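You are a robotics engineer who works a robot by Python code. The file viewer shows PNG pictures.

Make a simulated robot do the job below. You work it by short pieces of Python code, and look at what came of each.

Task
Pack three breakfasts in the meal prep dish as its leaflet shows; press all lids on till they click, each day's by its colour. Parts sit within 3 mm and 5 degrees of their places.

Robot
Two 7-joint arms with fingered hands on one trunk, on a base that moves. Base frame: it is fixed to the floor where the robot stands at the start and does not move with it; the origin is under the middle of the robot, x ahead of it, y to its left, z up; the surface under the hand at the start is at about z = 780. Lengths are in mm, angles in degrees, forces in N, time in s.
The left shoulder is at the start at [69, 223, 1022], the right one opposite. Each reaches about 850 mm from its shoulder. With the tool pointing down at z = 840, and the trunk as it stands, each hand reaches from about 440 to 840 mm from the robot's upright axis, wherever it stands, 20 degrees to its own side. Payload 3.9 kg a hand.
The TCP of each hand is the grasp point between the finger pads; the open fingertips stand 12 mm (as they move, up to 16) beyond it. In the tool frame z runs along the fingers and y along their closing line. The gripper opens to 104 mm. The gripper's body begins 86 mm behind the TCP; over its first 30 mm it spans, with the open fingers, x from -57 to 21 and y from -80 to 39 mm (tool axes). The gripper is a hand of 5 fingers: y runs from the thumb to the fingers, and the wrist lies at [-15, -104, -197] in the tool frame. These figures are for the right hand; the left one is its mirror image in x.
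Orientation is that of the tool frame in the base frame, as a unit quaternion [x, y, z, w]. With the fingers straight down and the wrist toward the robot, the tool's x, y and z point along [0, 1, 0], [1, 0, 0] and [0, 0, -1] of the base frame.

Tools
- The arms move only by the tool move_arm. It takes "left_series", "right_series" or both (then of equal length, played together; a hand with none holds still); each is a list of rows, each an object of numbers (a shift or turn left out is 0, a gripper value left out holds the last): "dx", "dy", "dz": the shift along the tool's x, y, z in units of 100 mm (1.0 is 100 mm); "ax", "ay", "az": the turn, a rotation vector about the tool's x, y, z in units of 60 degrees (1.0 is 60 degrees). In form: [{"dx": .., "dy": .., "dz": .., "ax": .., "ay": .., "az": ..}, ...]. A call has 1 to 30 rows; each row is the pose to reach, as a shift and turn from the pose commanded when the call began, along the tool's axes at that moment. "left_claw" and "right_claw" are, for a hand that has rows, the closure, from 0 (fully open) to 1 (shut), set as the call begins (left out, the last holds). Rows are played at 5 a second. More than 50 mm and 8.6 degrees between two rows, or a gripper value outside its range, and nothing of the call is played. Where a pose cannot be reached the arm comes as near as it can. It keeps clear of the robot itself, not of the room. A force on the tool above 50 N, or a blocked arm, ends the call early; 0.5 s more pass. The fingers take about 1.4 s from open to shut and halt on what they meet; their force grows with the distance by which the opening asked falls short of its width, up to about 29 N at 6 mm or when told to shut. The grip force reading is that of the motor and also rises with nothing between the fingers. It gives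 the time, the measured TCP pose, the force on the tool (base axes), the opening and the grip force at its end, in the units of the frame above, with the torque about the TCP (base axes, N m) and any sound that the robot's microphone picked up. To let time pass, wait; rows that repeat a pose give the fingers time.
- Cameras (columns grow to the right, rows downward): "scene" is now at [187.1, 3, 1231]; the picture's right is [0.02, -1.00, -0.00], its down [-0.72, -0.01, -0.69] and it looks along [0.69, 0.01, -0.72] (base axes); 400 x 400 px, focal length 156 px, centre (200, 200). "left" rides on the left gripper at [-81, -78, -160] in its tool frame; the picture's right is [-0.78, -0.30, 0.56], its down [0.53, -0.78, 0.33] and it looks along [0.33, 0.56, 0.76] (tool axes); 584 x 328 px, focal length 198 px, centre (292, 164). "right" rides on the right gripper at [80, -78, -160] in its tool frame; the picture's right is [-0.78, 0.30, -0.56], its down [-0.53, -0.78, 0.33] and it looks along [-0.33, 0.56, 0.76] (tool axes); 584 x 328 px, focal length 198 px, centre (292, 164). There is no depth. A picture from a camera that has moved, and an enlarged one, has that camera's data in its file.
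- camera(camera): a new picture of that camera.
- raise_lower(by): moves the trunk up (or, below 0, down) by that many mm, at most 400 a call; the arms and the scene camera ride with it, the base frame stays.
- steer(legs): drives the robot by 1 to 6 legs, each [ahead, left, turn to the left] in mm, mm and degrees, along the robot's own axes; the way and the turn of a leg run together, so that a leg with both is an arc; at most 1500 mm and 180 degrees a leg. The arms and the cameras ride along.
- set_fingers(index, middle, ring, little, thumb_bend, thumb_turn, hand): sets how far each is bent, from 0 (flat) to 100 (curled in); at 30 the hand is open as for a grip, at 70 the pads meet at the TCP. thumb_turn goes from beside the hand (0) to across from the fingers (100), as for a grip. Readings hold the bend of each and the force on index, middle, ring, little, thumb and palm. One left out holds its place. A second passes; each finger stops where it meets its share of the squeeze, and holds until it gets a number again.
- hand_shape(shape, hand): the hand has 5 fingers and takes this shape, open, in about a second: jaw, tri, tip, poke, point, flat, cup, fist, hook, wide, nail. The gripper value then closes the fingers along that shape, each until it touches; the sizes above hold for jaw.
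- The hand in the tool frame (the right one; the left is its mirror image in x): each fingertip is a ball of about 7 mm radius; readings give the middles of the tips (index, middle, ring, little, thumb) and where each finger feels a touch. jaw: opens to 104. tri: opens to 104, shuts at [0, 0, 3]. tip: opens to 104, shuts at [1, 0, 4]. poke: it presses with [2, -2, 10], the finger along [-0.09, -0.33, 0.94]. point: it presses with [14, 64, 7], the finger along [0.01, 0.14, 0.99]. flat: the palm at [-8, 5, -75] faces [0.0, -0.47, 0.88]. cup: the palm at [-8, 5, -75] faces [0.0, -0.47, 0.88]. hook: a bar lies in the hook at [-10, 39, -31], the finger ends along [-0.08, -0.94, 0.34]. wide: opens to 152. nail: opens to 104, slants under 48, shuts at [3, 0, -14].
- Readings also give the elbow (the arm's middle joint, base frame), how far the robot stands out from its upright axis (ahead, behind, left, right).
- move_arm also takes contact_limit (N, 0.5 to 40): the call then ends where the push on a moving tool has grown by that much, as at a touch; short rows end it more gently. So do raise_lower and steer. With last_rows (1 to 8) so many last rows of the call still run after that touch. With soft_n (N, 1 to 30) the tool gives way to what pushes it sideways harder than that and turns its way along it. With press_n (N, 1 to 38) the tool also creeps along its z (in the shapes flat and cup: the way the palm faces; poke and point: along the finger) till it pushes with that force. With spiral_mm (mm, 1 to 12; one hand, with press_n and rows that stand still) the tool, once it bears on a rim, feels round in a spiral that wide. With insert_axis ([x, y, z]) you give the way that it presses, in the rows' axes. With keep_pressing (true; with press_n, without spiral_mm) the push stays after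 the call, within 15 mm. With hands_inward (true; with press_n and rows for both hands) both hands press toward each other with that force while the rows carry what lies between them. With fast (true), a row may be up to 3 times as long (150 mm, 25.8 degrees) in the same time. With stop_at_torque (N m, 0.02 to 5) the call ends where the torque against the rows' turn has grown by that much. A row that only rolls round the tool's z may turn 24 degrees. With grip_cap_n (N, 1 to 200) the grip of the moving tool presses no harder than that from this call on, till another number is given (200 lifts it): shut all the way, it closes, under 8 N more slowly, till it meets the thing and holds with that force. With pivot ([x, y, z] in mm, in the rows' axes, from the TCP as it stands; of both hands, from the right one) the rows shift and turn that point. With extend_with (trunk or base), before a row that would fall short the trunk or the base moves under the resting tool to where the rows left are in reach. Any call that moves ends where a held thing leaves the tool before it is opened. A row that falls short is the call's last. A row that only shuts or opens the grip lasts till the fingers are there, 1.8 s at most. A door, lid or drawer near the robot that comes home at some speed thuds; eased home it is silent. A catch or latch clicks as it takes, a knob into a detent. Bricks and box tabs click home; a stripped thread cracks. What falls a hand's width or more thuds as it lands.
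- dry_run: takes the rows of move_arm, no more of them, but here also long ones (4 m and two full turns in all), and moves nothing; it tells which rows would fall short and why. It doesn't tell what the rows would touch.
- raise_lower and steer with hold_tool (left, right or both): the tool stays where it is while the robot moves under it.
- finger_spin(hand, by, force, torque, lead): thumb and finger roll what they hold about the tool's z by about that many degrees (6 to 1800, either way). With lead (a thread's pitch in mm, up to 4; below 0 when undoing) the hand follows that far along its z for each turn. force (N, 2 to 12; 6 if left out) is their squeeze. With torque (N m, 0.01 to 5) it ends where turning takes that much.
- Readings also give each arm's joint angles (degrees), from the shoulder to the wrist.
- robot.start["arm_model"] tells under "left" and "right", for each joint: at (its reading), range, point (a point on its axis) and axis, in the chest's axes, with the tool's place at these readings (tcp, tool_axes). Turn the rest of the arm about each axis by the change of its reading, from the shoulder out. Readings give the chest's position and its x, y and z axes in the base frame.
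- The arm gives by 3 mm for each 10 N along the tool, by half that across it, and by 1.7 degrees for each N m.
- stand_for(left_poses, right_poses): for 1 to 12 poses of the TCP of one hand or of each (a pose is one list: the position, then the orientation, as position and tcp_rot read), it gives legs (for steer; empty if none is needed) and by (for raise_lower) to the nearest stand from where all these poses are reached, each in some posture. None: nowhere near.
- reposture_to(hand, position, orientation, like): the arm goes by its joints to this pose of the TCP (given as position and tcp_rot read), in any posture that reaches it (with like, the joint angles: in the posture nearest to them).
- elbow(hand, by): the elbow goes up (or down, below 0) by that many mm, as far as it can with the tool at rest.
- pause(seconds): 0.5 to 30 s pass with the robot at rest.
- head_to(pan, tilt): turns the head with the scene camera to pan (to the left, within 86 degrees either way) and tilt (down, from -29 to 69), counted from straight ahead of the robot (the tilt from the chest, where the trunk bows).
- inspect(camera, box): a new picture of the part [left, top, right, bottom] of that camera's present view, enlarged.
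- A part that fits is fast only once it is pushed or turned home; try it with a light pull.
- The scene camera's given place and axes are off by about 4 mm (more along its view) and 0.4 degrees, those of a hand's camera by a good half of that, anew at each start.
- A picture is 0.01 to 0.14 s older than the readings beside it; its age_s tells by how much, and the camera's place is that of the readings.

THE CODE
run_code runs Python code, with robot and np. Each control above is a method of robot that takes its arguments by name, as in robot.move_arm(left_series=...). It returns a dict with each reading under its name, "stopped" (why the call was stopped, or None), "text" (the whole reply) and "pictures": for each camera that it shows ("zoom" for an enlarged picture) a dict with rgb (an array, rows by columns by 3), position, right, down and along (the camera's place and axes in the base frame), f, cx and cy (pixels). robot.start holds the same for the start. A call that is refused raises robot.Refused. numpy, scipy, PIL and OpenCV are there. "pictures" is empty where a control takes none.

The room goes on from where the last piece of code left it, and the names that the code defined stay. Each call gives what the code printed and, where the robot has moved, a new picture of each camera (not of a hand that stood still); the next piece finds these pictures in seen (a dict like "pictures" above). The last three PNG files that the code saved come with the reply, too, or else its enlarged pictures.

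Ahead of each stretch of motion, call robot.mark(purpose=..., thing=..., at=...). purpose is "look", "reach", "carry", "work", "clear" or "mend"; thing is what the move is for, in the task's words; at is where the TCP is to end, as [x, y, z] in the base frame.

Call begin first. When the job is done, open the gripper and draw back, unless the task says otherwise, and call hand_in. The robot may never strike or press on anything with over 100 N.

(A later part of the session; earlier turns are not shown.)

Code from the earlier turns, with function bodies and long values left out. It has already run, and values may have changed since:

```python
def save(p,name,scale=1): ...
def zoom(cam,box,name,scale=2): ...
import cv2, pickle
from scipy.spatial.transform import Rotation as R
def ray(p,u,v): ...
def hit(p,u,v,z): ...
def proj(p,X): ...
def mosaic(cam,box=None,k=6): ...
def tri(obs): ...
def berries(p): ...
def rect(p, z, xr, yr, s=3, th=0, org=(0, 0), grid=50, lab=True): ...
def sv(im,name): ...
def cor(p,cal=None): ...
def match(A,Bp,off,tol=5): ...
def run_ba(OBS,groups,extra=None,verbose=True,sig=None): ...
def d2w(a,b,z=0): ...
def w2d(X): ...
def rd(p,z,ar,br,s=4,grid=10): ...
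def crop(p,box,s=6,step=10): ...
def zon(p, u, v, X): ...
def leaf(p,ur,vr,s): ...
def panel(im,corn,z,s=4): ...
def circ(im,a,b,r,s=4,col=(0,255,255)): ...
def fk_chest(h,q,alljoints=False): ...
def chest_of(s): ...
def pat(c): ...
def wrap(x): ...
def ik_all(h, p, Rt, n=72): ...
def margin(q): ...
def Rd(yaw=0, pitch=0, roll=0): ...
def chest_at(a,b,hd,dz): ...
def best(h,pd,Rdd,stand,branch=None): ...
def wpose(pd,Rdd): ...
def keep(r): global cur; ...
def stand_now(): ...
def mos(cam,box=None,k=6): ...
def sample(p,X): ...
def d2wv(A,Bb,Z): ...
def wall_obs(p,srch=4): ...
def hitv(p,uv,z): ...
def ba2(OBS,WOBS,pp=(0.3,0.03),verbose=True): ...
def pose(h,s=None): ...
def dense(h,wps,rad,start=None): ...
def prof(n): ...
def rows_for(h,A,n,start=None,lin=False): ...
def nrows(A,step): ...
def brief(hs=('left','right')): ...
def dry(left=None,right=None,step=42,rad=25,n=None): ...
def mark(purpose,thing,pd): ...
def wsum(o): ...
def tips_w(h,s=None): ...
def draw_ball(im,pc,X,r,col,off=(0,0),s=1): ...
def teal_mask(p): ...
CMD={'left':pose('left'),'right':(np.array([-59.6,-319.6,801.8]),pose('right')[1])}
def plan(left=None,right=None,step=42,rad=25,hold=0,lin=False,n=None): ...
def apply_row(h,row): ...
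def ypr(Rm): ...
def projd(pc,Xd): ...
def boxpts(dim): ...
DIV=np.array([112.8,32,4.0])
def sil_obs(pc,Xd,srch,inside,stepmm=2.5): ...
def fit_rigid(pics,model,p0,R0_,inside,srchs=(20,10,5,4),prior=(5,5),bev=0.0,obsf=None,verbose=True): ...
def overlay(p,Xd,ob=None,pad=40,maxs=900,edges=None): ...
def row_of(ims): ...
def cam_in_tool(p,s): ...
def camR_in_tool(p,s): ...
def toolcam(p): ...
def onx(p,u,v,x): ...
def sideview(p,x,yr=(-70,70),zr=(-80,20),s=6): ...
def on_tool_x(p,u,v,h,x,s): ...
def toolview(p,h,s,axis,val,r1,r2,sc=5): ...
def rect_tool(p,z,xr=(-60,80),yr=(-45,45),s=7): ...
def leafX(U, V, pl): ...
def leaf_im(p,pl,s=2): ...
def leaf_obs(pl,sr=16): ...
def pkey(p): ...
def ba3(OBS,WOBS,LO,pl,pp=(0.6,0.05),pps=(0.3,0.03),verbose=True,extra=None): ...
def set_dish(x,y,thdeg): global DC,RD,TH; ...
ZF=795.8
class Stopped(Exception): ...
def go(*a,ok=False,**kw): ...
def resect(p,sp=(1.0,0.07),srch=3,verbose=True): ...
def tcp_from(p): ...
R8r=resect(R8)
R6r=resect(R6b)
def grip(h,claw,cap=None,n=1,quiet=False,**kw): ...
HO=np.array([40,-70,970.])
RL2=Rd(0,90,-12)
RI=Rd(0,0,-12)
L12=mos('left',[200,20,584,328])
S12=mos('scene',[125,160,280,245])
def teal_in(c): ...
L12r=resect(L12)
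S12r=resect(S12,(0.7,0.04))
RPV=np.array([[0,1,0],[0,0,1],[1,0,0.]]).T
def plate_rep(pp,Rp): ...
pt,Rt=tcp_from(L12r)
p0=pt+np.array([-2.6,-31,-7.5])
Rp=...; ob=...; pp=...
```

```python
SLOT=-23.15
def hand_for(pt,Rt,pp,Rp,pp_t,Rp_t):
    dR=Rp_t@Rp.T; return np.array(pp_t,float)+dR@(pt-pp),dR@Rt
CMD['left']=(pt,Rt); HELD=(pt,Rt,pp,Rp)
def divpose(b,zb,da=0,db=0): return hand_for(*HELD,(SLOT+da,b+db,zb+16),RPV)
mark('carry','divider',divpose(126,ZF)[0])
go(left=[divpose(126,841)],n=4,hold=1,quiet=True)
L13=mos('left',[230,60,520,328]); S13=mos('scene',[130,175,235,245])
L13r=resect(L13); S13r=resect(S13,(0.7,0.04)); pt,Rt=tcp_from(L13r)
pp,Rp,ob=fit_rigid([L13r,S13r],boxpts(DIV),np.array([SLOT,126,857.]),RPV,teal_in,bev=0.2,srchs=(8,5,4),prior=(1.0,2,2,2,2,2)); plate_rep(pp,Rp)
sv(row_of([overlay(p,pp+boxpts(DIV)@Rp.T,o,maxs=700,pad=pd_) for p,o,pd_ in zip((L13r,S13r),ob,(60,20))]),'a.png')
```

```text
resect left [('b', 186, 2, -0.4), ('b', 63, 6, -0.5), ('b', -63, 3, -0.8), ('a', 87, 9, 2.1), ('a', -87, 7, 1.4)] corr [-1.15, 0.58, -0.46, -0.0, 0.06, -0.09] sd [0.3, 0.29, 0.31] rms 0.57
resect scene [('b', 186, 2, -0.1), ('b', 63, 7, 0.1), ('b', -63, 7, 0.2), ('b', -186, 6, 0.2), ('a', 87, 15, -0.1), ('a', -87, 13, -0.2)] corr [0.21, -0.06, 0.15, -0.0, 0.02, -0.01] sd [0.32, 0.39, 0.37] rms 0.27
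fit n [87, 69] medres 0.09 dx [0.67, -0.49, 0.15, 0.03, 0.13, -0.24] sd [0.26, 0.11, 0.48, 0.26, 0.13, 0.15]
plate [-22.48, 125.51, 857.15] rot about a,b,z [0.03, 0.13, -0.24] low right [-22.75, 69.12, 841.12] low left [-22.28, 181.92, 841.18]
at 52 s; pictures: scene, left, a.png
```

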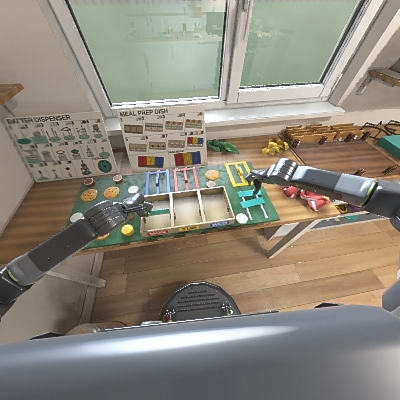

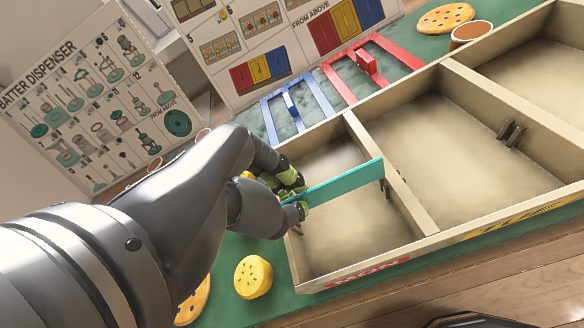

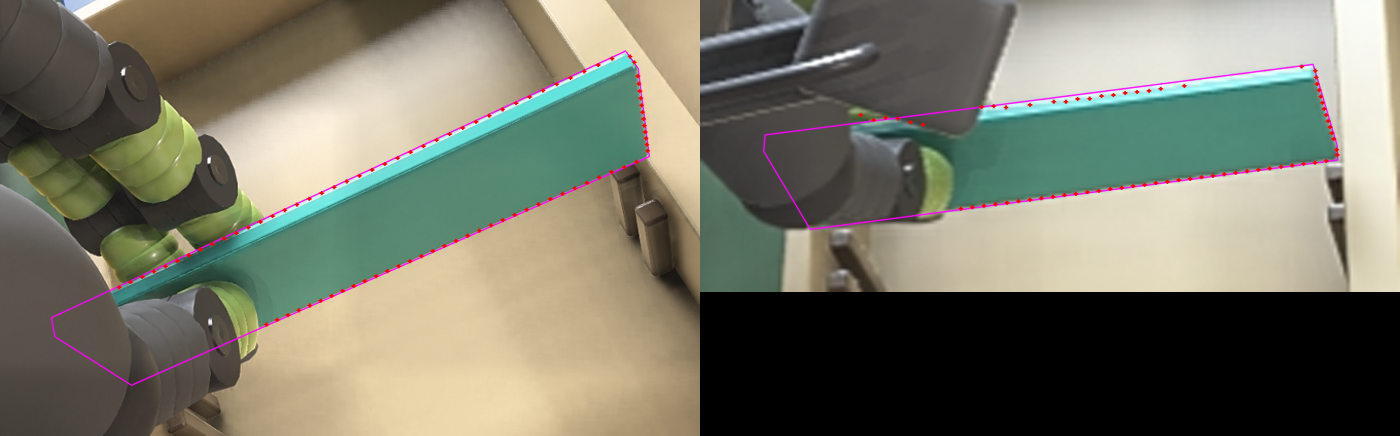

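```python
CMD['left']=(pt,Rt); HELD=(pt,Rt,pp,Rp)
go(left=[divpose(126,839),divpose(126,ZF-1.5)],rad=0,step=4,contact_limit=3,ok=True)
print('plate bottom',pose('left')[0][2]-(divpose(126,0)[0][2]))
```

```text
t 55.9 stopped: stopped in row 14 (left hand): the force on the tool changed by as much as was asked; the commanded pose now lies on the row's line, as far along as the tool got []
  left [-20.2 155.5 820.6] [  1.5   5.8 -11.6] F [ 0.1  0.1 -1. ] M [-0.02, 0.01, 0.03] gap 0.0 ff [6.0, 5.4, 0.1, 0.1, 11.5, 0.1] 
     q [23.6, 48.0, -49.5, 122.2, 13.0, -66.9, 70.7] elbow [-307.9  460.2  985.2] 
     tips [[-8.6, 4.2, 4.9], [10.4, 3.3, 4.0], [24.9, -4.0, -66.3], [37.3, -4.7, -71.4], [1.0, -10.0, 2.3]]
  | left joints allow a turn about the tool's z of: [50.0, -60.0]
  | stopped in row 14 (left hand): the force on the tool changed by as much as was asked; the commanded pose now lies on the row's line, as far along as the tool got
plate bottom 796.7416125762978
at 56 s; pictures: scene, left
```

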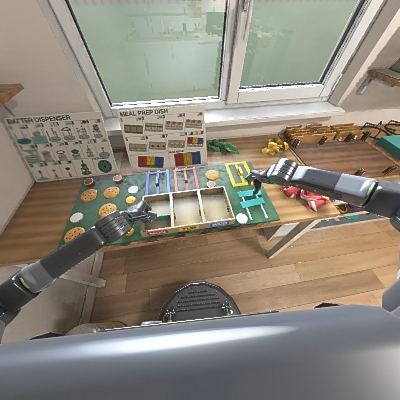

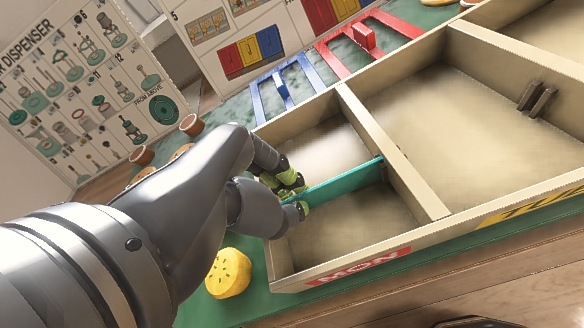

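```python
L14=mos('left',[230,60,520,328]); S14=mos('scene',[130,175,235,245])
L14r=resect(L14); S14r=resect(S14,(0.7,0.04))
pp,Rp,ob=fit_rigid([L14r,S14r],boxpts(DIV),np.array([SLOT,126,812.]),RPV,teal_in,bev=0.2,srchs=(8,5,4),prior=(1.0,2,2,2,2,2)); plate_rep(pp,Rp)
sv(row_of([overlay(p,pp+boxpts(DIV)@Rp.T,o,maxs=800,pad=pd_) for p,o,pd_ in zip((L14r,S14r),ob,(70,25))]),'a.png')
print(tcp_from(L14r)[0])
```

```text
resect left [('b', 63, 7, -0.0), ('a', 87, 6, 3.0), ('a', -87, 4, 1.1)] corr [-0.75, -0.39, -1.55, -0.01, 0.02, -0.02] sd [0.22, 0.26, 0.33] rms 0.4
resect scene [('b', 186, 1, 0.1), ('b', 63, 7, 0.2), ('b', -63, 7, 0.2), ('b', -186, 6, 0.2), ('a', 87, 15, -0.1), ('a', -87, 13, -0.2)] corr [0.25, -0.14, -0.04, -0.0, 0.01, -0.01] sd [0.31, 0.39, 0.37] rms 0.24
fit n [54, 34] medres 0.18 dx [0.11, -0.29, 1.33, -0.44, -0.05, -0.3] sd [0.62, 0.31, 1.14, 1.26, 0.29, 0.75]
plate [-23.04, 125.71, 813.33] rot about a,b,z [-0.44, -0.05, -0.3] low right [-23.33, 69.19, 797.76] low left [-22.73, 181.99, 796.9]
[-20.3 154.4 820.7]
at 56 s; pictures: a.png
```

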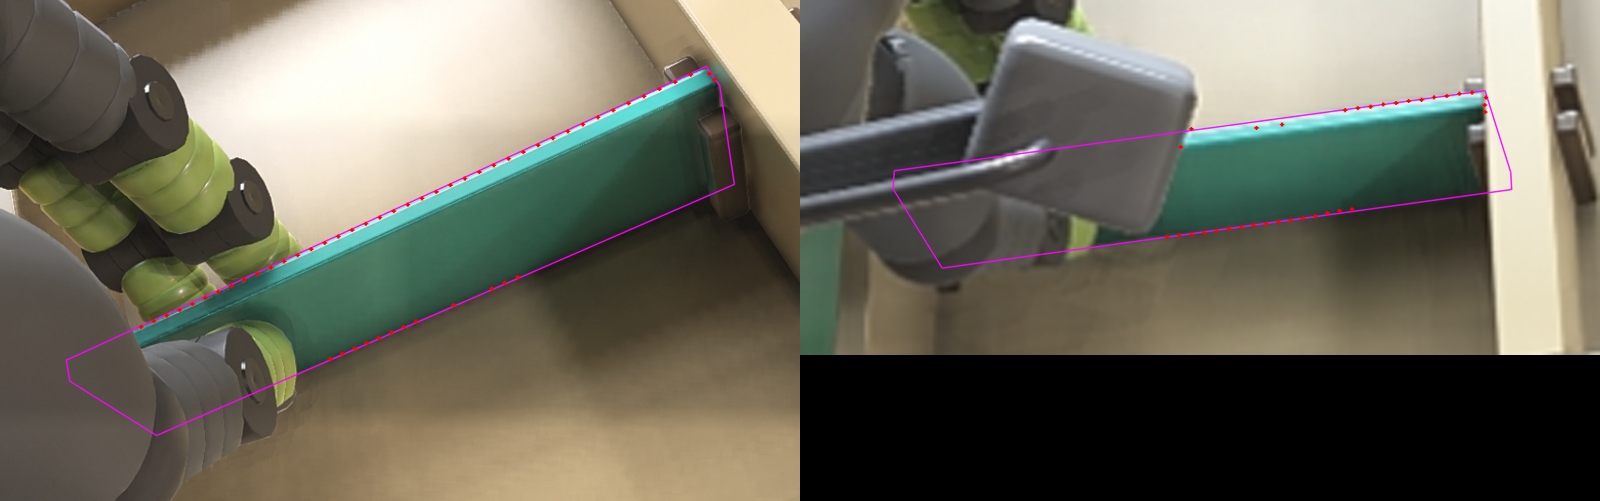

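```python
CMD['left']=(np.array([-20.3,154.8,820.5]),CMD['left'][1])
mark('work','divider',CMD['left'][0]-[0,0,2.5])
go(left=[(CMD['left'][0]-[0,0,2.5],None)],n=2,hold=1)
mark('clear','divider',(-30,70,975))
grip('left',0.72,quiet=True)
go(left=[(CMD['left'][0]+[0,0,50],None),((-10,120,950),Rd(0,40,-12)),((-30,50,972),RL2)],rad=25,step=40,quiet=True)
R15=mos('right',[0,0,360,328]); R15r=resect(R15); S15=mos('scene',[130,160,285,245]); S15r=resect(S15,(0.7,0.04))
for nm,(a_,b_) in (('cam',tcp_from(R15)),('resect',tcp_from(R15r)),('read',pose('right')),('cmd',CMD['right'])): print(nm,a_,ypr(b_))
sv(row_of([rd(R15r,803.6,(-40,90),(-380,-230),5,10),rd(S15r,803.6,(-40,90),(-380,-230),5,10)]),'a.png'); sv(rd(S15r,828.4,(-100,100),(-200,200),3,20),'b.png')
```

```text
t 56.5 stopped: None []
  left [-20.5 155.4 820.4] [  1.6   5.9 -11.6] F [0.7 1.2 4. ] M [-0.03, 0.04, -0.05] gap 0.0 ff [6.2, 5.6, 0.1, 0.0, 11.4, 0.0] 
     q [23.5, 47.9, -49.5, 122.2, 12.7, -66.7, 70.8] elbow [-307.9  460.2  985.2] 
     tips [[-8.6, 4.2, 4.9], [10.4, 3.3, 4.0], [24.9, -4.0, -66.3], [37.3, -4.7, -71.4], [1.0, -8.9, 2.2]]
  | left joints allow a turn about the tool's z of: [50.0, -60.0]
resect right [('b', -186, 5, 0.7), ('a', 87, 4, 0.4)] corr [-0.2, -0.64, -0.29, -0.01, 0.0, 0.0] sd [0.63, 0.33, 0.87] rms 0.21
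resect scene [('b', 186, 7, 0.2), ('b', -63, 7, 0.3), ('b', -186, 7, 0.3), ('a', 87, 13, -0.2), ('a', -87, 11, -0.2)] corr [0.15, -0.17, 0.15, -0.02, 0.01, 0.0] sd [0.31, 0.41, 0.32] rms 0.29
cam [  53.5 -310.8  836.2] [-0.1 -0.1  0. ]
resect [  53.3 -311.5  835.9] [-0.1 -0.1  0. ]
read [  53.6 -311.3  834.7] [ 0.2 -0.1  0.1]
cmd [  55.  -309.5  835. ] [-0.  0.  0.]
at 62 s; pictures: scene, left, a.png, b.png
```

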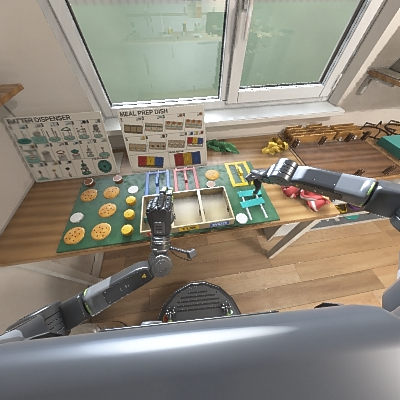

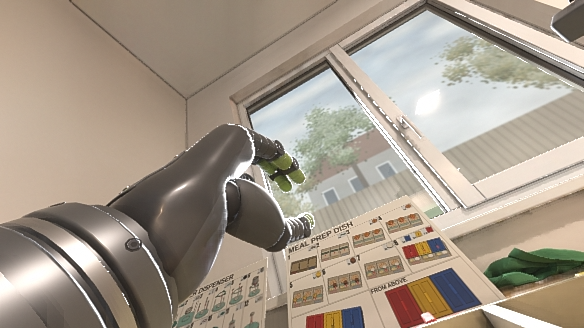

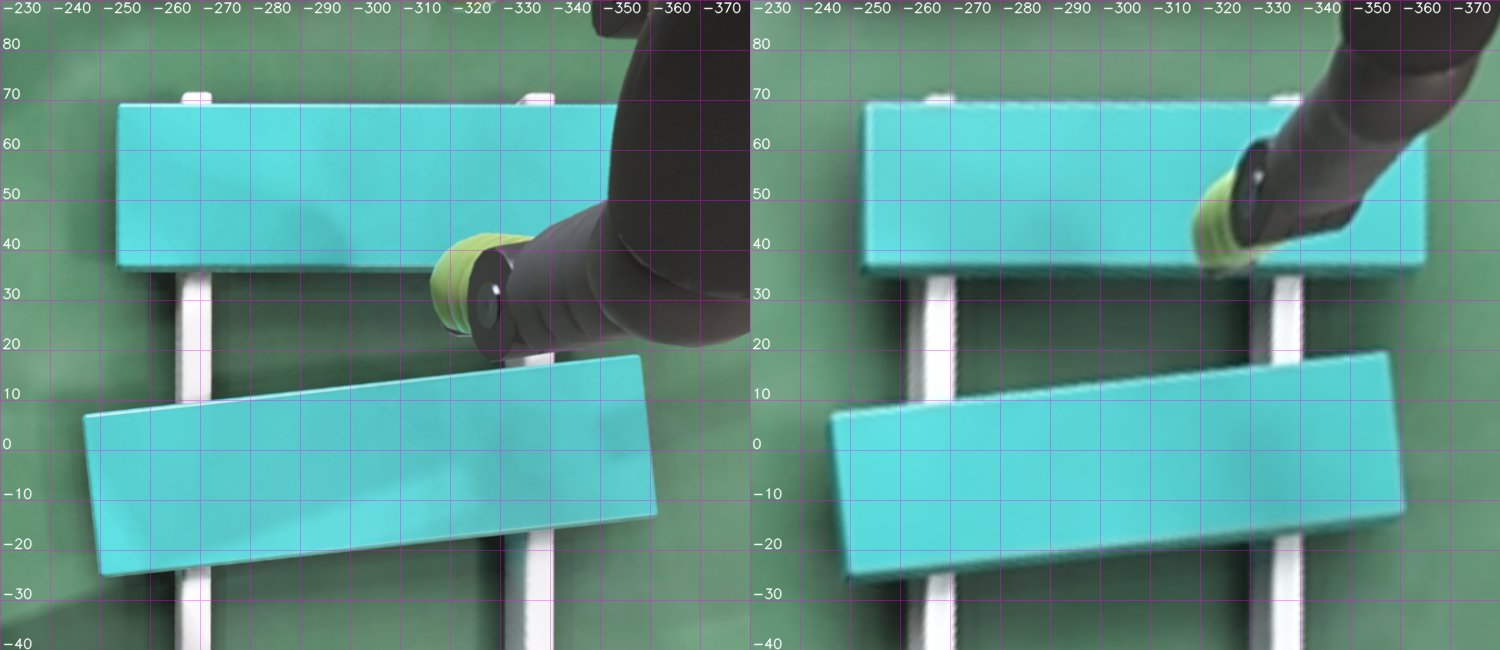

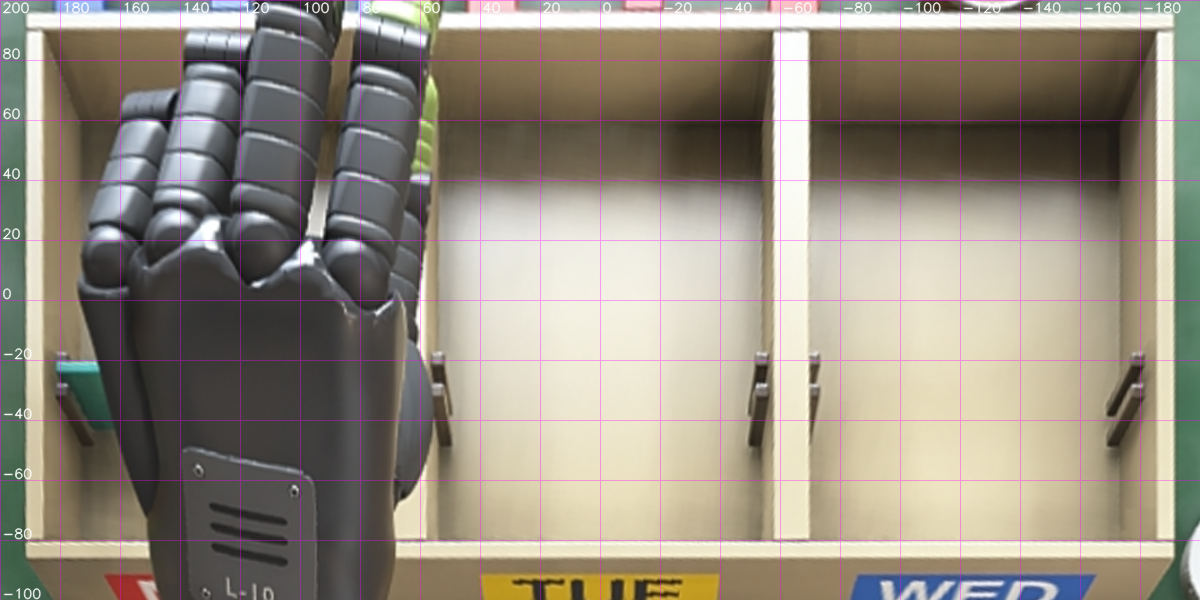

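```python
CMD['right']=(np.array([53.5,-311.2,835.4]),CMD['right'][1])
tg=np.array([53.4,-310,804.4])
mark('reach','divider',tg)
go(right=[(tg+[0,0,12],Rd()),(tg,None)],rad=4,step=10,right_claw=0.63,quiet=True)
grip('right',0.76,3)
R9=mos('right',[190,120,360,270]); sv(rect_tool(R9,1.4,(-30,80),(-30,40),6),'a.png')
```

```text
t 65.5 stopped: None []
  right [  53.  -308.9  803.4] [ 0.2 -0.1  0.1] F [-0.3  0.6  0.4] M [-0.03, -0.02, -0.01] gap 31.2 ff [2.7, 0.0, 0.0, 0.0, 2.7, 0.0] 
     q [67.0, 55.2, -90.6, 93.7, -137.3, 44.1, -125.1] elbow [-286.3 -479.5 1110.3] 
     tips [[-0.3, 22.9, 3.4], [-8.8, -3.3, -52.7], [-25.2, -7.4, -60.3], [-35.7, -6.8, -66.0], [0.3, -22.2, 2.8]]
  | right joints allow a turn about the tool's z of: [150.0, -20.0]
at 66 s; pictures: scene, right, a.png
```

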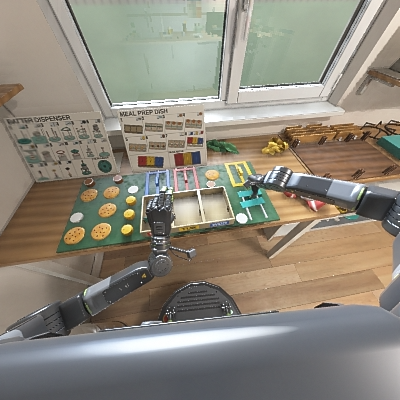

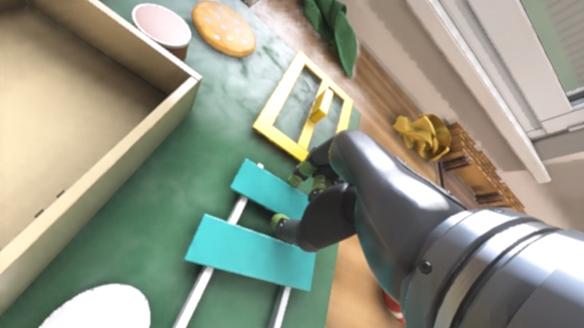

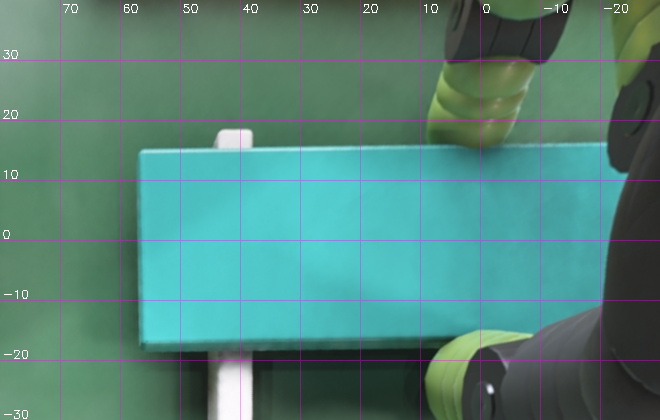

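```python
def to_handover():
    global pp,Rp
    mark('carry','divider',HO); p_=CMD['right'][0]
    go(right=[(p_+[0,0,45],None),((45,-230,925),Rd()),(HO,None)],rad=30,step=36,quiet=True)
    R10=mos('right',[190,120,360,270]); L10=mos('left',[260,90,500,260])
    pr_,Rr_=pose('right'); print(cur['right_finger_gap'],cur['right_finger forces'])
    pp,Rp,ob=fit_rigid([R10,L10],boxpts(DIV),pr_+Rr_@np.array([0.5,0,2.5]),Rr_,teal_in,bev=0.15,srchs=(25,12,5,4))
    print('plate',pp,ypr(Rp),'in right tool',Rr_.T@(pp-pr_),'left implied',tcp_from(L10)[0],CMD['left'][0])
    sv(row_of([overlay(p,pp+boxpts(DIV)@Rp.T,o,maxs=600,pad=50) for p,o in zip((R10,L10),ob)]),'a.png')
to_handover()
```

```text
31.2 [2.8, 0.1, 0.1, 0.0, 3.0, 0.0]
fit n [29, 49] medres 0.25 dx [0.87, -1.65, -2.56, -0.12, -0.16, 0.39] sd [0.11, 0.09, 0.06, 0.06, 0.23, 0.15]
plate [ 42.3 -68.9 965.9] [ 0.5  0.1 -0.1] in right tool [-1.2  0.9  5.1] left implied [-28.7  51.2 972.4] [-30.  50. 972.]
at 69 s; pictures: scene, right, left, a.png
```

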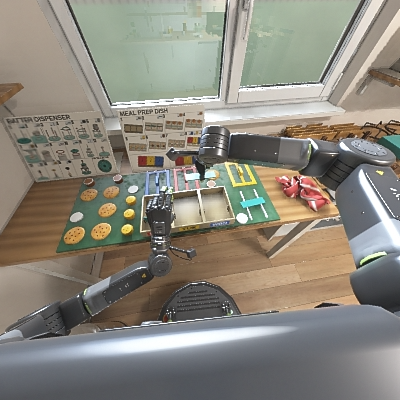

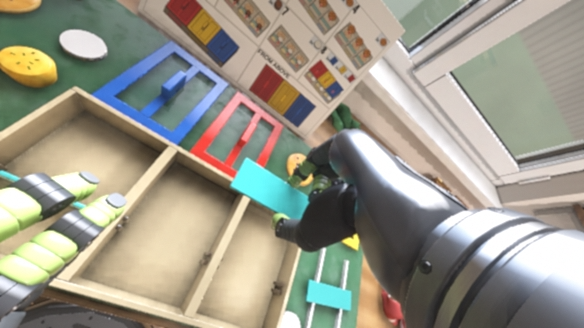

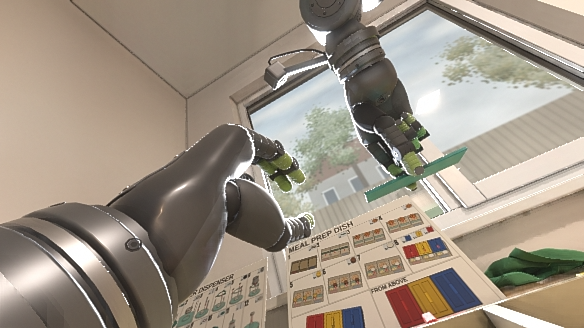

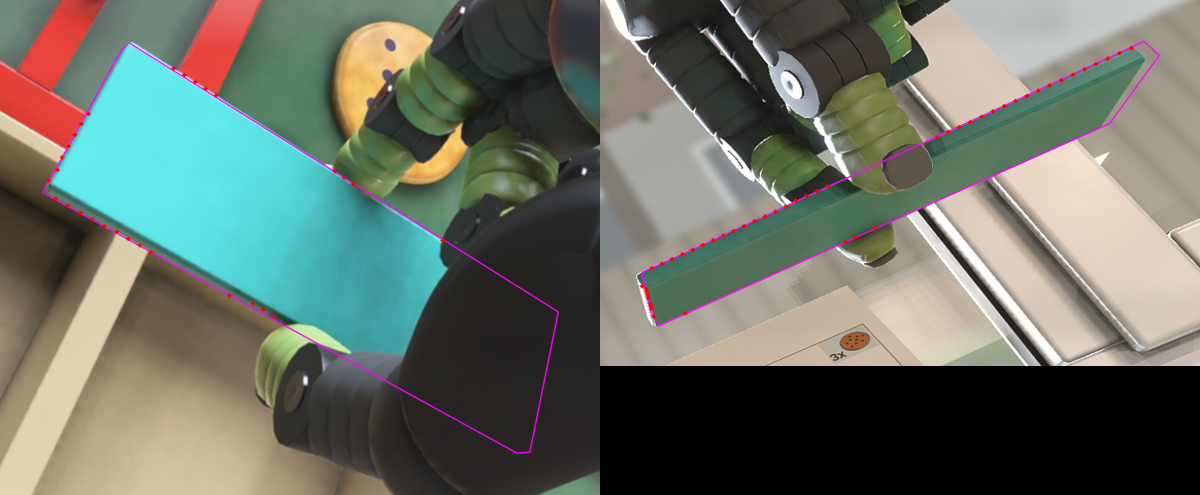

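```python
def left_take(tgt):
    tgt=np.array(tgt,float); mark('reach','divider',tgt)
    go(left=[(tgt+[-50,11,0],RL2),(tgt,None)],step=36,rad=25,quiet=True)
    grip('left',1.0,12); print(cur['right_finger_gap'],cur['right_finger forces'])
left_take((32.8,-38.7,966.8))
L11=mos('left',[260,130,400,230]); sv(L11['rgb'],'a.png')
```

```text
t 72.9 stopped: None []
  left [ 31.5 -38.8 968.5] [ -0.1  89.6 -12. ] F [-0.2 -0.4 -0.3] M [-0.04, 0.03, -0.01] gap 1.0 ff [6.2, 3.1, 0.1, 0.0, 8.7, 0.0] 
     q [22.3, 13.8, -63.5, 90.3, -109.3, -62.3, 116.3] elbow [-296.7  290.2  895.5] 
     tips [[-8.4, 5.2, 4.5], [9.2, 4.7, 3.3], [25.3, -6.7, -58.3], [35.9, -7.5, -64.0], [0.1, -8.9, 2.9]]
  | left joints allow a turn about the tool's z of: [60.0, -70.0]
31.4 [2.5, 0.0, 0.1, 0.1, 2.8, 0.0]
at 73 s; pictures: scene, left, a.png
```

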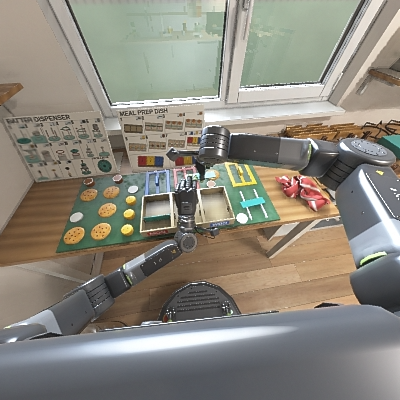

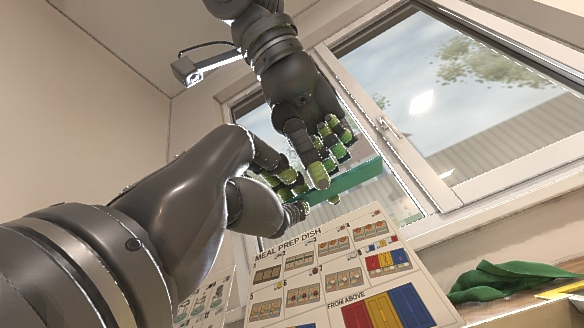

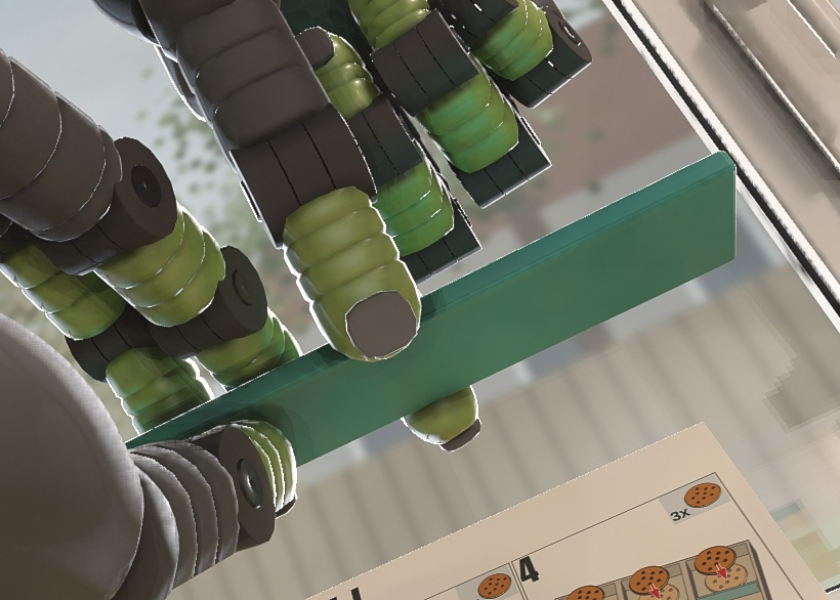

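```python
def measure_div(b,zc):
    global HELD,pp,Rp
    Lx=mos('left',[230,40,560,328]); Sx=mos('scene',[130,160,255,245])
    Lr=resect(Lx); Sr=resect(Sx,(0.7,0.04)); pt,Rt=tcp_from(Lr)
    pp,Rp,ob=fit_rigid([Lr,Sr],boxpts(DIV),np.array([SLOT,b,zc]),RPV,teal_in,bev=0.2,srchs=(25,12,5,4),prior=(1.5,5,5,4,4,4)); plate_rep(pp,Rp)
    ft=np.array(cur['left_fingertips'])
    print('mid-plane tool y',round((Rp[:,2]@(pp-pt-Rt@[0,0,3.5]))/(Rp[:,2]@Rt[:,1]),2),'fingers say',round(((ft[0,1]+ft[1,1])/2-7+ft[4,1]+8)/2,2),'tcp',pt,CMD['left'][0])
    sv(row_of([overlay(p,pp+boxpts(DIV)@Rp.T,o,maxs=650,pad=pd_) for p,o,pd_ in zip((Lr,Sr),ob,(60,20))]),'a.png')
    CMD['left']=(pt,Rt); HELD=(pt,Rt,pp,Rp)
mark('clear','divider',(40,-130,1000))
grip('right',0.56,quiet=True)
go(right=[((40,-74,990),None),((45,-140,1000),None)],rad=12,step=35,quiet=True)
RI=Rd(1,4,-12)
mark('carry','divider',(-20.5,29,868))
go(left=[((15,10,955),Rd(0,55,-12)),((-20.5,29,900),RI),((-20.5,29,868),None)],right=[((-2.9,-304,900),Rd(6.3)),((-2.9,-304,835),None)],rad=30,step=38,hold=1,right_claw=0.62,quiet=True)
measure_div(0,860)
```

```text
resect left [('b', 63, 2, -1.5), ('b', -63, 6, -0.9), ('b', -186, 5, -0.1), ('a', 87, 9, -0.8), ('a', -87, 11, 0.0)] corr [-0.03, 1.19, 0.93, -0.06, 0.03, 0.04] sd [0.24, 0.32, 0.27] rms 0.41
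resect scene [('b', 63, 2, 0.3), ('b', -63, 5, 0.3), ('b', -186, 7, 0.3), ('a', 87, 9, -0.1), ('a', -87, 11, -0.2)] corr [0.12, -0.11, -0.04, -0.02, -0.0, -0.0] sd [0.32, 0.42, 0.44] rms 0.34
fit n [81, 77] medres 0.21 dx [-3.51, -2.29, -3.11, -0.2, -0.59, -6.21] sd [0.27, 0.14, 0.6, 0.26, 0.13, 0.13]
plate [-26.66, -2.29, 856.89] rot about a,b,z [-0.2, -0.59, -6.21] low right [-32.6, -58.42, 841.06] low left [-20.39, 53.71, 840.73]
mid-plane tool y -2.24 fingers say -2.12 tcp [-21.6  26.9 868.1] [-20.5  29.  868. ]
at 81 s; pictures: scene, right, left, a.png
```

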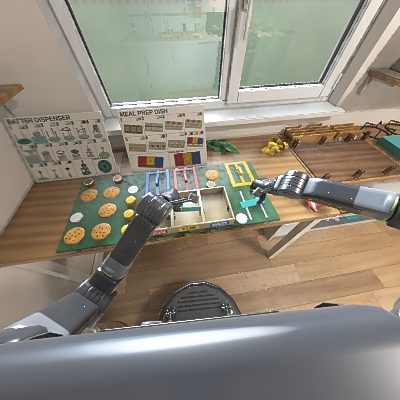

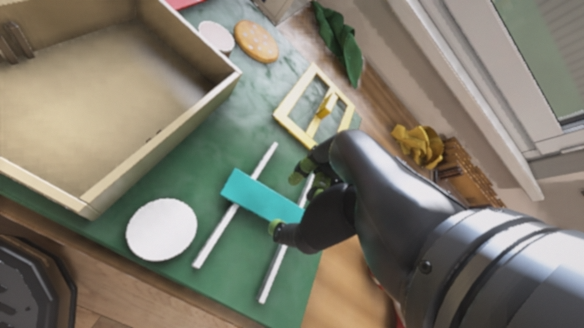

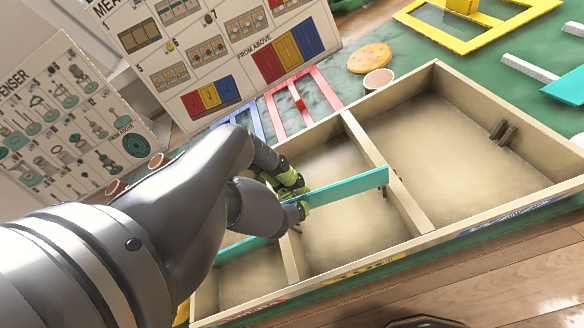

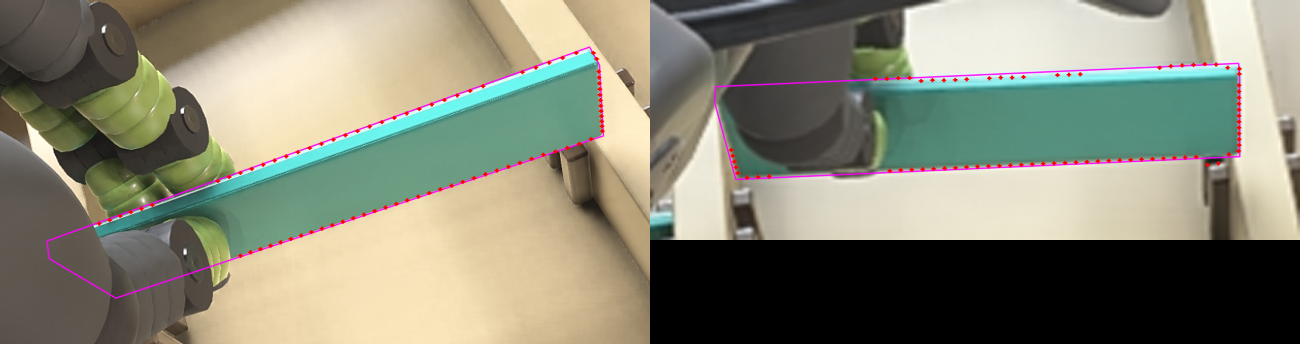

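```python
go(left=[divpose(0,839.5)],n=4,hold=1,quiet=True); print(cur['left_finger forces'])
measure_div(0,855.5)
```

```text
[7.0, 3.8, 0.0, 0.0, 10.8, 0.0]
resect left [('b', 63, 2, -1.3), ('b', -63, 6, -0.9), ('b', -186, 5, -0.4), ('a', 87, 10, -0.6), ('a', -87, 10, -0.1)] corr [0.03, 0.93, 0.66, -0.0, 0.01, 0.04] sd [0.24, 0.26, 0.23] rms 0.45
resect scene [('b', 186, 2, 0.2), ('b', 63, 2, 0.3), ('b', -63, 4, 0.1), ('b', -186, 7, 0.3), ('a', 87, 10, -0.1), ('a', -87, 11, -0.2)] corr [0.15, -0.07, 0.02, -0.02, 0.0, 0.0] sd [0.31, 0.42, 0.38] rms 0.37
fit n [80, 60] medres 0.1 dx [-0.3, 1.54, 1.65, 0.08, -0.12, 0.22] sd [0.25, 0.11, 0.54, 0.31, 0.12, 0.15]
plate [-23.45, 1.54, 857.15] rot about a,b,z [0.08, -0.12, 0.22] low right [-23.19, -54.84, 841.06] low left [-23.63, 57.96, 841.23]
mid-plane tool y -2.71 fingers say -2.12 tcp [-21.1  31.  867.5] [-21.2  29.5 866.8]
at 82 s; pictures: scene, left, a.png
```

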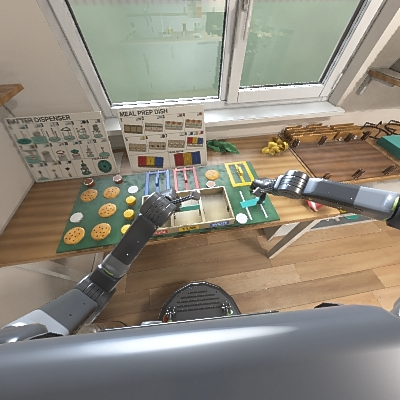

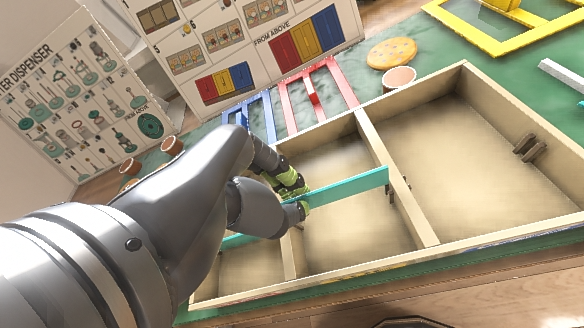

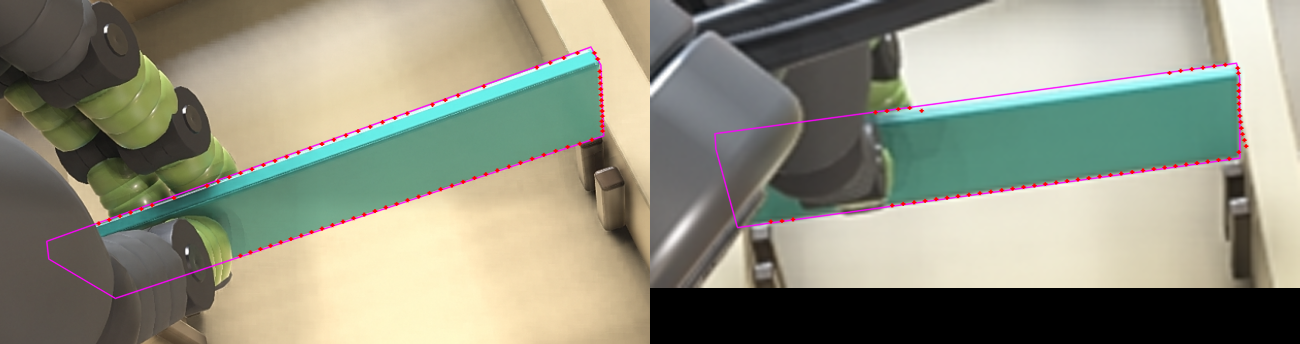

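```python
def insert_div(b,db=0):
    mark('carry','divider',divpose(b,ZF)[0])
    go(left=[divpose(b,839,0,db),divpose(b,ZF-1.5,0,db)],rad=0,step=4,contact_limit=4,ok=True)
    zb=pose('left')[0][2]-(divpose(b,0)[0][2]); print('plate bottom',zb); return zb
zb=insert_div(0,0.1)
```

```text
t 85.7 stopped: stopped in row 14 (left hand): the force on the tool changed by as much as was asked; the commanded pose now lies on the row's line, as far along as the tool got []
  left [-19.2  30.4 822.9] [  7.    3.1 -11.8] F [-0.2  0.2 -0.2] M [-0.01, -0.01, 0.03] gap 0.4 ff [7.0, 4.5, 0.1, 0.1, 11.3, 0.0] 
     q [18.3, 13.9, -41.7, 114.4, -5.1, -85.5, 58.9] elbow [-310.4  292.8  890.4] 
     tips [[-8.8, 3.1, 4.4], [10.5, 4.7, 3.9], [25.3, -4.8, -66.3], [36.9, -6.2, -69.7], [0.8, -9.2, 2.5]]
  | left joints allow a turn about the tool's z of: [250.0, -50.0]
  | stopped in row 14 (left hand): the force on the tool changed by as much as was asked; the commanded pose now lies on the row's line, as far along as the tool got
plate bottom 796.6304722369129
at 86 s; pictures: scene, left
```

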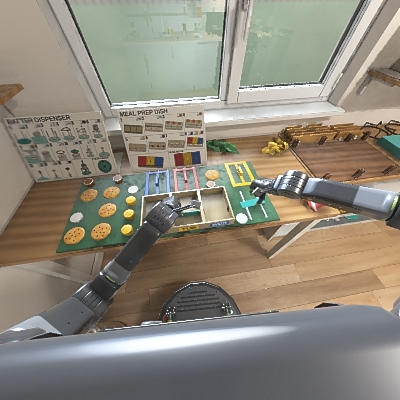

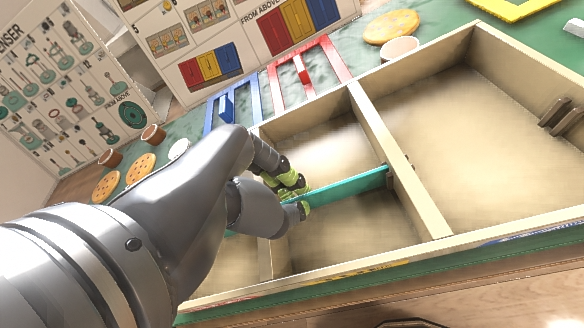

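```python
CMD['left']=divpose(0,796.4,0,0.1)
mark('clear','divider',(-30,40,972))
grip('left',0.72,quiet=True)
go(left=[(CMD['left'][0]+[0,0,50],None),((-10,40,950),Rd(0,40,-12)),((-30,40,970),RL2)],rad=25,step=40,quiet=True)
R15=mos('right',[0,0,360,328]); R15r=resect(R15)
for nm,(a_,b_) in (('cam',tcp_from(R15)),('resect',tcp_from(R15r)),('read',pose('right')),('cmd',CMD['right'])): print(nm,a_,ypr(b_))
sv(rd(R15r,803.6,(-40,40),(-380,-230),5,10),'a.png')
```

```text
resect right [('b', -186, 7, 0.1), ('a', 87, 4, 0.2), ('a', -87, 1, -0.2)] corr [0.18, 0.02, -0.33, -0.01, 0.0, 0.01] sd [0.35, 0.25, 0.38] rms 0.23
cam [  -2.  -303.8  835. ] [6.  0.2 0.1]
resect [  -1.8 -303.8  834.7] [6.  0.2 0. ]
read [  -2.8 -303.4  833.8] [ 6.1 -0.   0. ]
cmd [  -2.9 -304.   835. ] [6.3 0.  0. ]
at 91 s; pictures: scene, left, a.png
```

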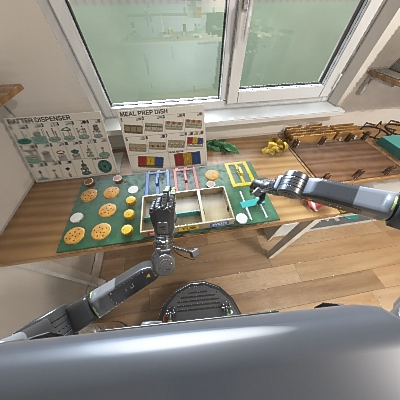

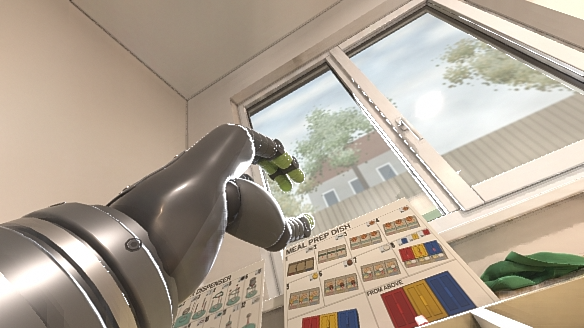

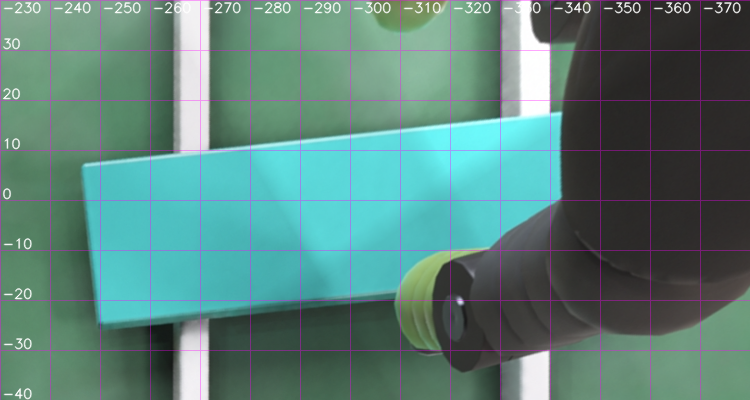

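```python
CMD['right']=(np.array([-2.2,-303.8,834.6]),CMD['right'][1])
tg=np.array([-2.6,-304,804.2])
mark('reach','divider',tg)
go(right=[(tg+[0,0,12],Rd(6.3)),(tg,None)],rad=4,step=10,right_claw=0.63,quiet=True)
grip('right',0.76,3)
R9=mos('right',[190,120,360,270]); sv(rect_tool(R9,1.4,(-30,80),(-30,40),5),'a.png')
```

```text
t 93.8 stopped: None []
  right [  -2.6 -303.1  804. ] [ 6.1 -0.   0. ] F [ 0.6 -0.2  0.6] M [0.01, 0.0, 0.0] gap 30.1 ff [2.8, 0.0, 0.1, 0.0, 2.8, 0.0] 
     q [62.7, 62.8, -89.3, 105.0, -141.2, 42.6, -126.3] elbow [-327.5 -501.1 1113. ] 
     tips [[0.3, 22.6, 4.4], [-9.5, -4.5, -50.7], [-25.2, -6.8, -57.6], [-36.1, -8.2, -64.2], [-0.9, -22.9, 4.2]]
  | right joints allow a turn about the tool's z of: [330.0, -20.0]
at 94 s; pictures: scene, right, a.png
```

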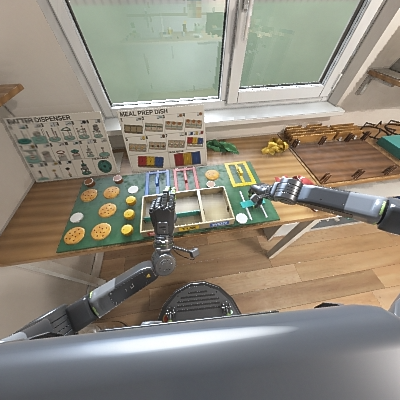

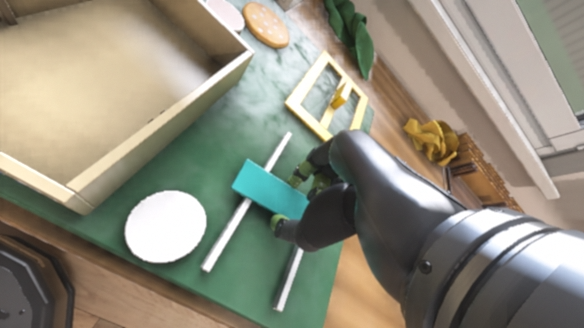

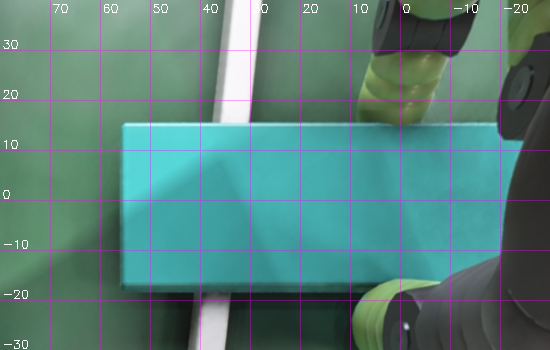

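```python
to_handover()
```

```text
29.4 [2.8, 0.0, 0.1, 0.0, 2.9, 0.0]
fit n [15, 55] medres 0.16 dx [0.32, -4.53, 0.19, 0.08, -0.32, -0.02] sd [0.13, 0.13, 0.07, 0.08, 0.22, 0.2]
plate [ 41.4 -74.2 968.5] [-0.   0.3 -0. ] in right tool [-4.   0.3  2.3] left implied [-30.4  40.6 970.2] [-30.  40. 970.]
at 97 s; pictures: scene, right, left, a.png
```

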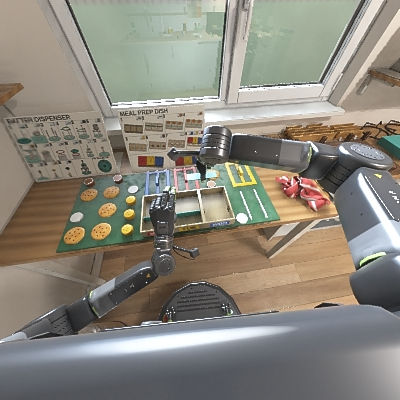

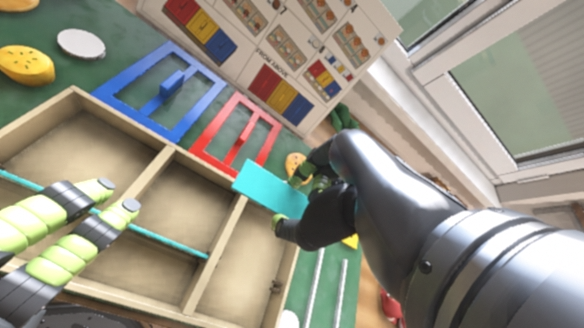

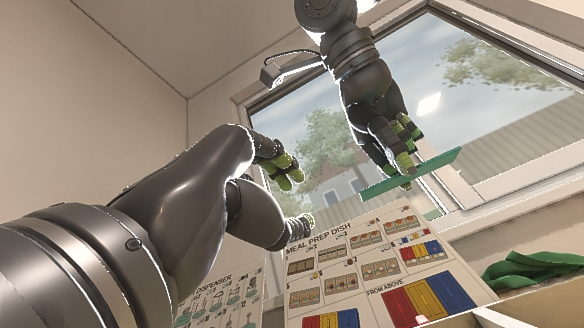

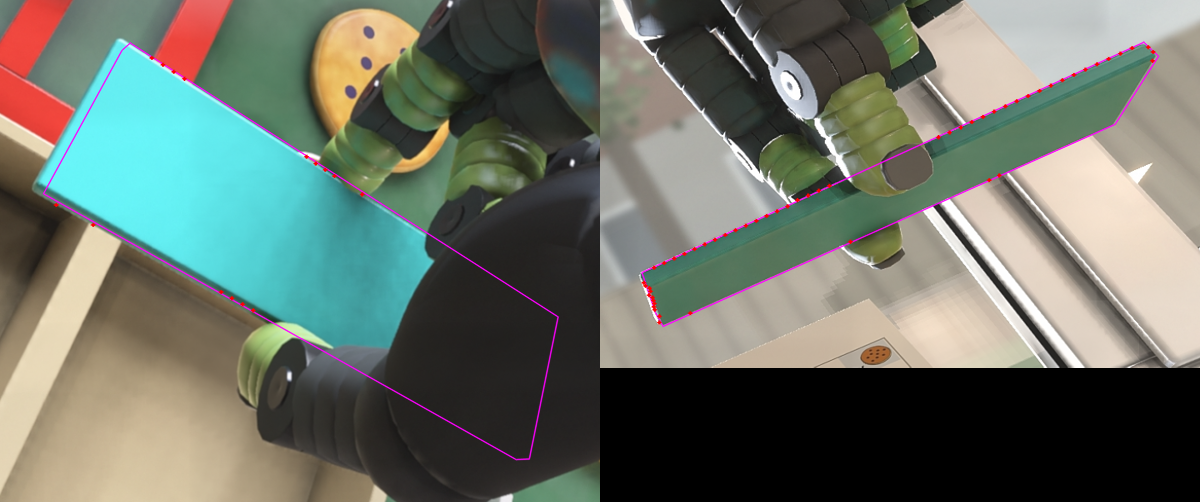

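```python
left_take((33.3,-40,969))
dry(right=[((40,-74,990),None),((45,-140,1000),None),((209,-158,900),Rd(45)),((209,-158,800),None)])
dry(left=[((15,-50,955),Rd(0,55,-12)),((-20.5,-97,900),Rd(3,4,-12)),((-20.5,-97,820),None)])
```

```text
t 101.4 stopped: None []
  left [ 34.7 -40.  969.9] [  0.1  90.  -11.9] F [0.1 0.3 0.6] M [0.05, -0.03, 0.0] gap 0.6 ff [3.8, 6.2, 0.0, 0.0, 10.6, 0.0] 
     q [20.8, 12.4, -60.6, 89.5, -112.3, -60.2, 117.8] elbow [-304.3  281.1  892.4] 
     tips [[-8.1, 6.8, 3.1], [8.5, 6.4, 3.7], [24.9, -7.7, -58.4], [36.8, -8.3, -63.1], [0.5, -8.2, 2.9]]
  | left joints allow a turn about the tool's z of: [60.0, -60.0]
29.6 [2.9, 0.0, 0.1, 0.1, 3.3, 0.0]
13 rows: right hand would fall short: row 8, 9, 10, 11, 12, 13 (row 8: joint 7 at its end (1 is at the shoulder); short by 20.0 mm and 5.0 degrees; another posture of the arm reaches the last pose; with extend_with the robot looks for a place from which the rows are in reach)
right fingertips at the last pose, as now bent (base frame): [[643.0, -185.0, 796.0], [624.0, -204.0, 853.0], [629.0, -220.0, 860.0], [633.0, -230.0, 867.0], [604.0, -205.0, 797.0]]
16 rows: every row is in reach
left fingertips at the last pose, as now bent (base frame): [[431.0, -70.0, 819.0], [436.0, -54.0, 815.0], [427.0, -22.0, 871.0], [429.0, -10.0, 874.0], [420.0, -59.0, 817.0]]
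at 101 s; pictures: scene, left
```

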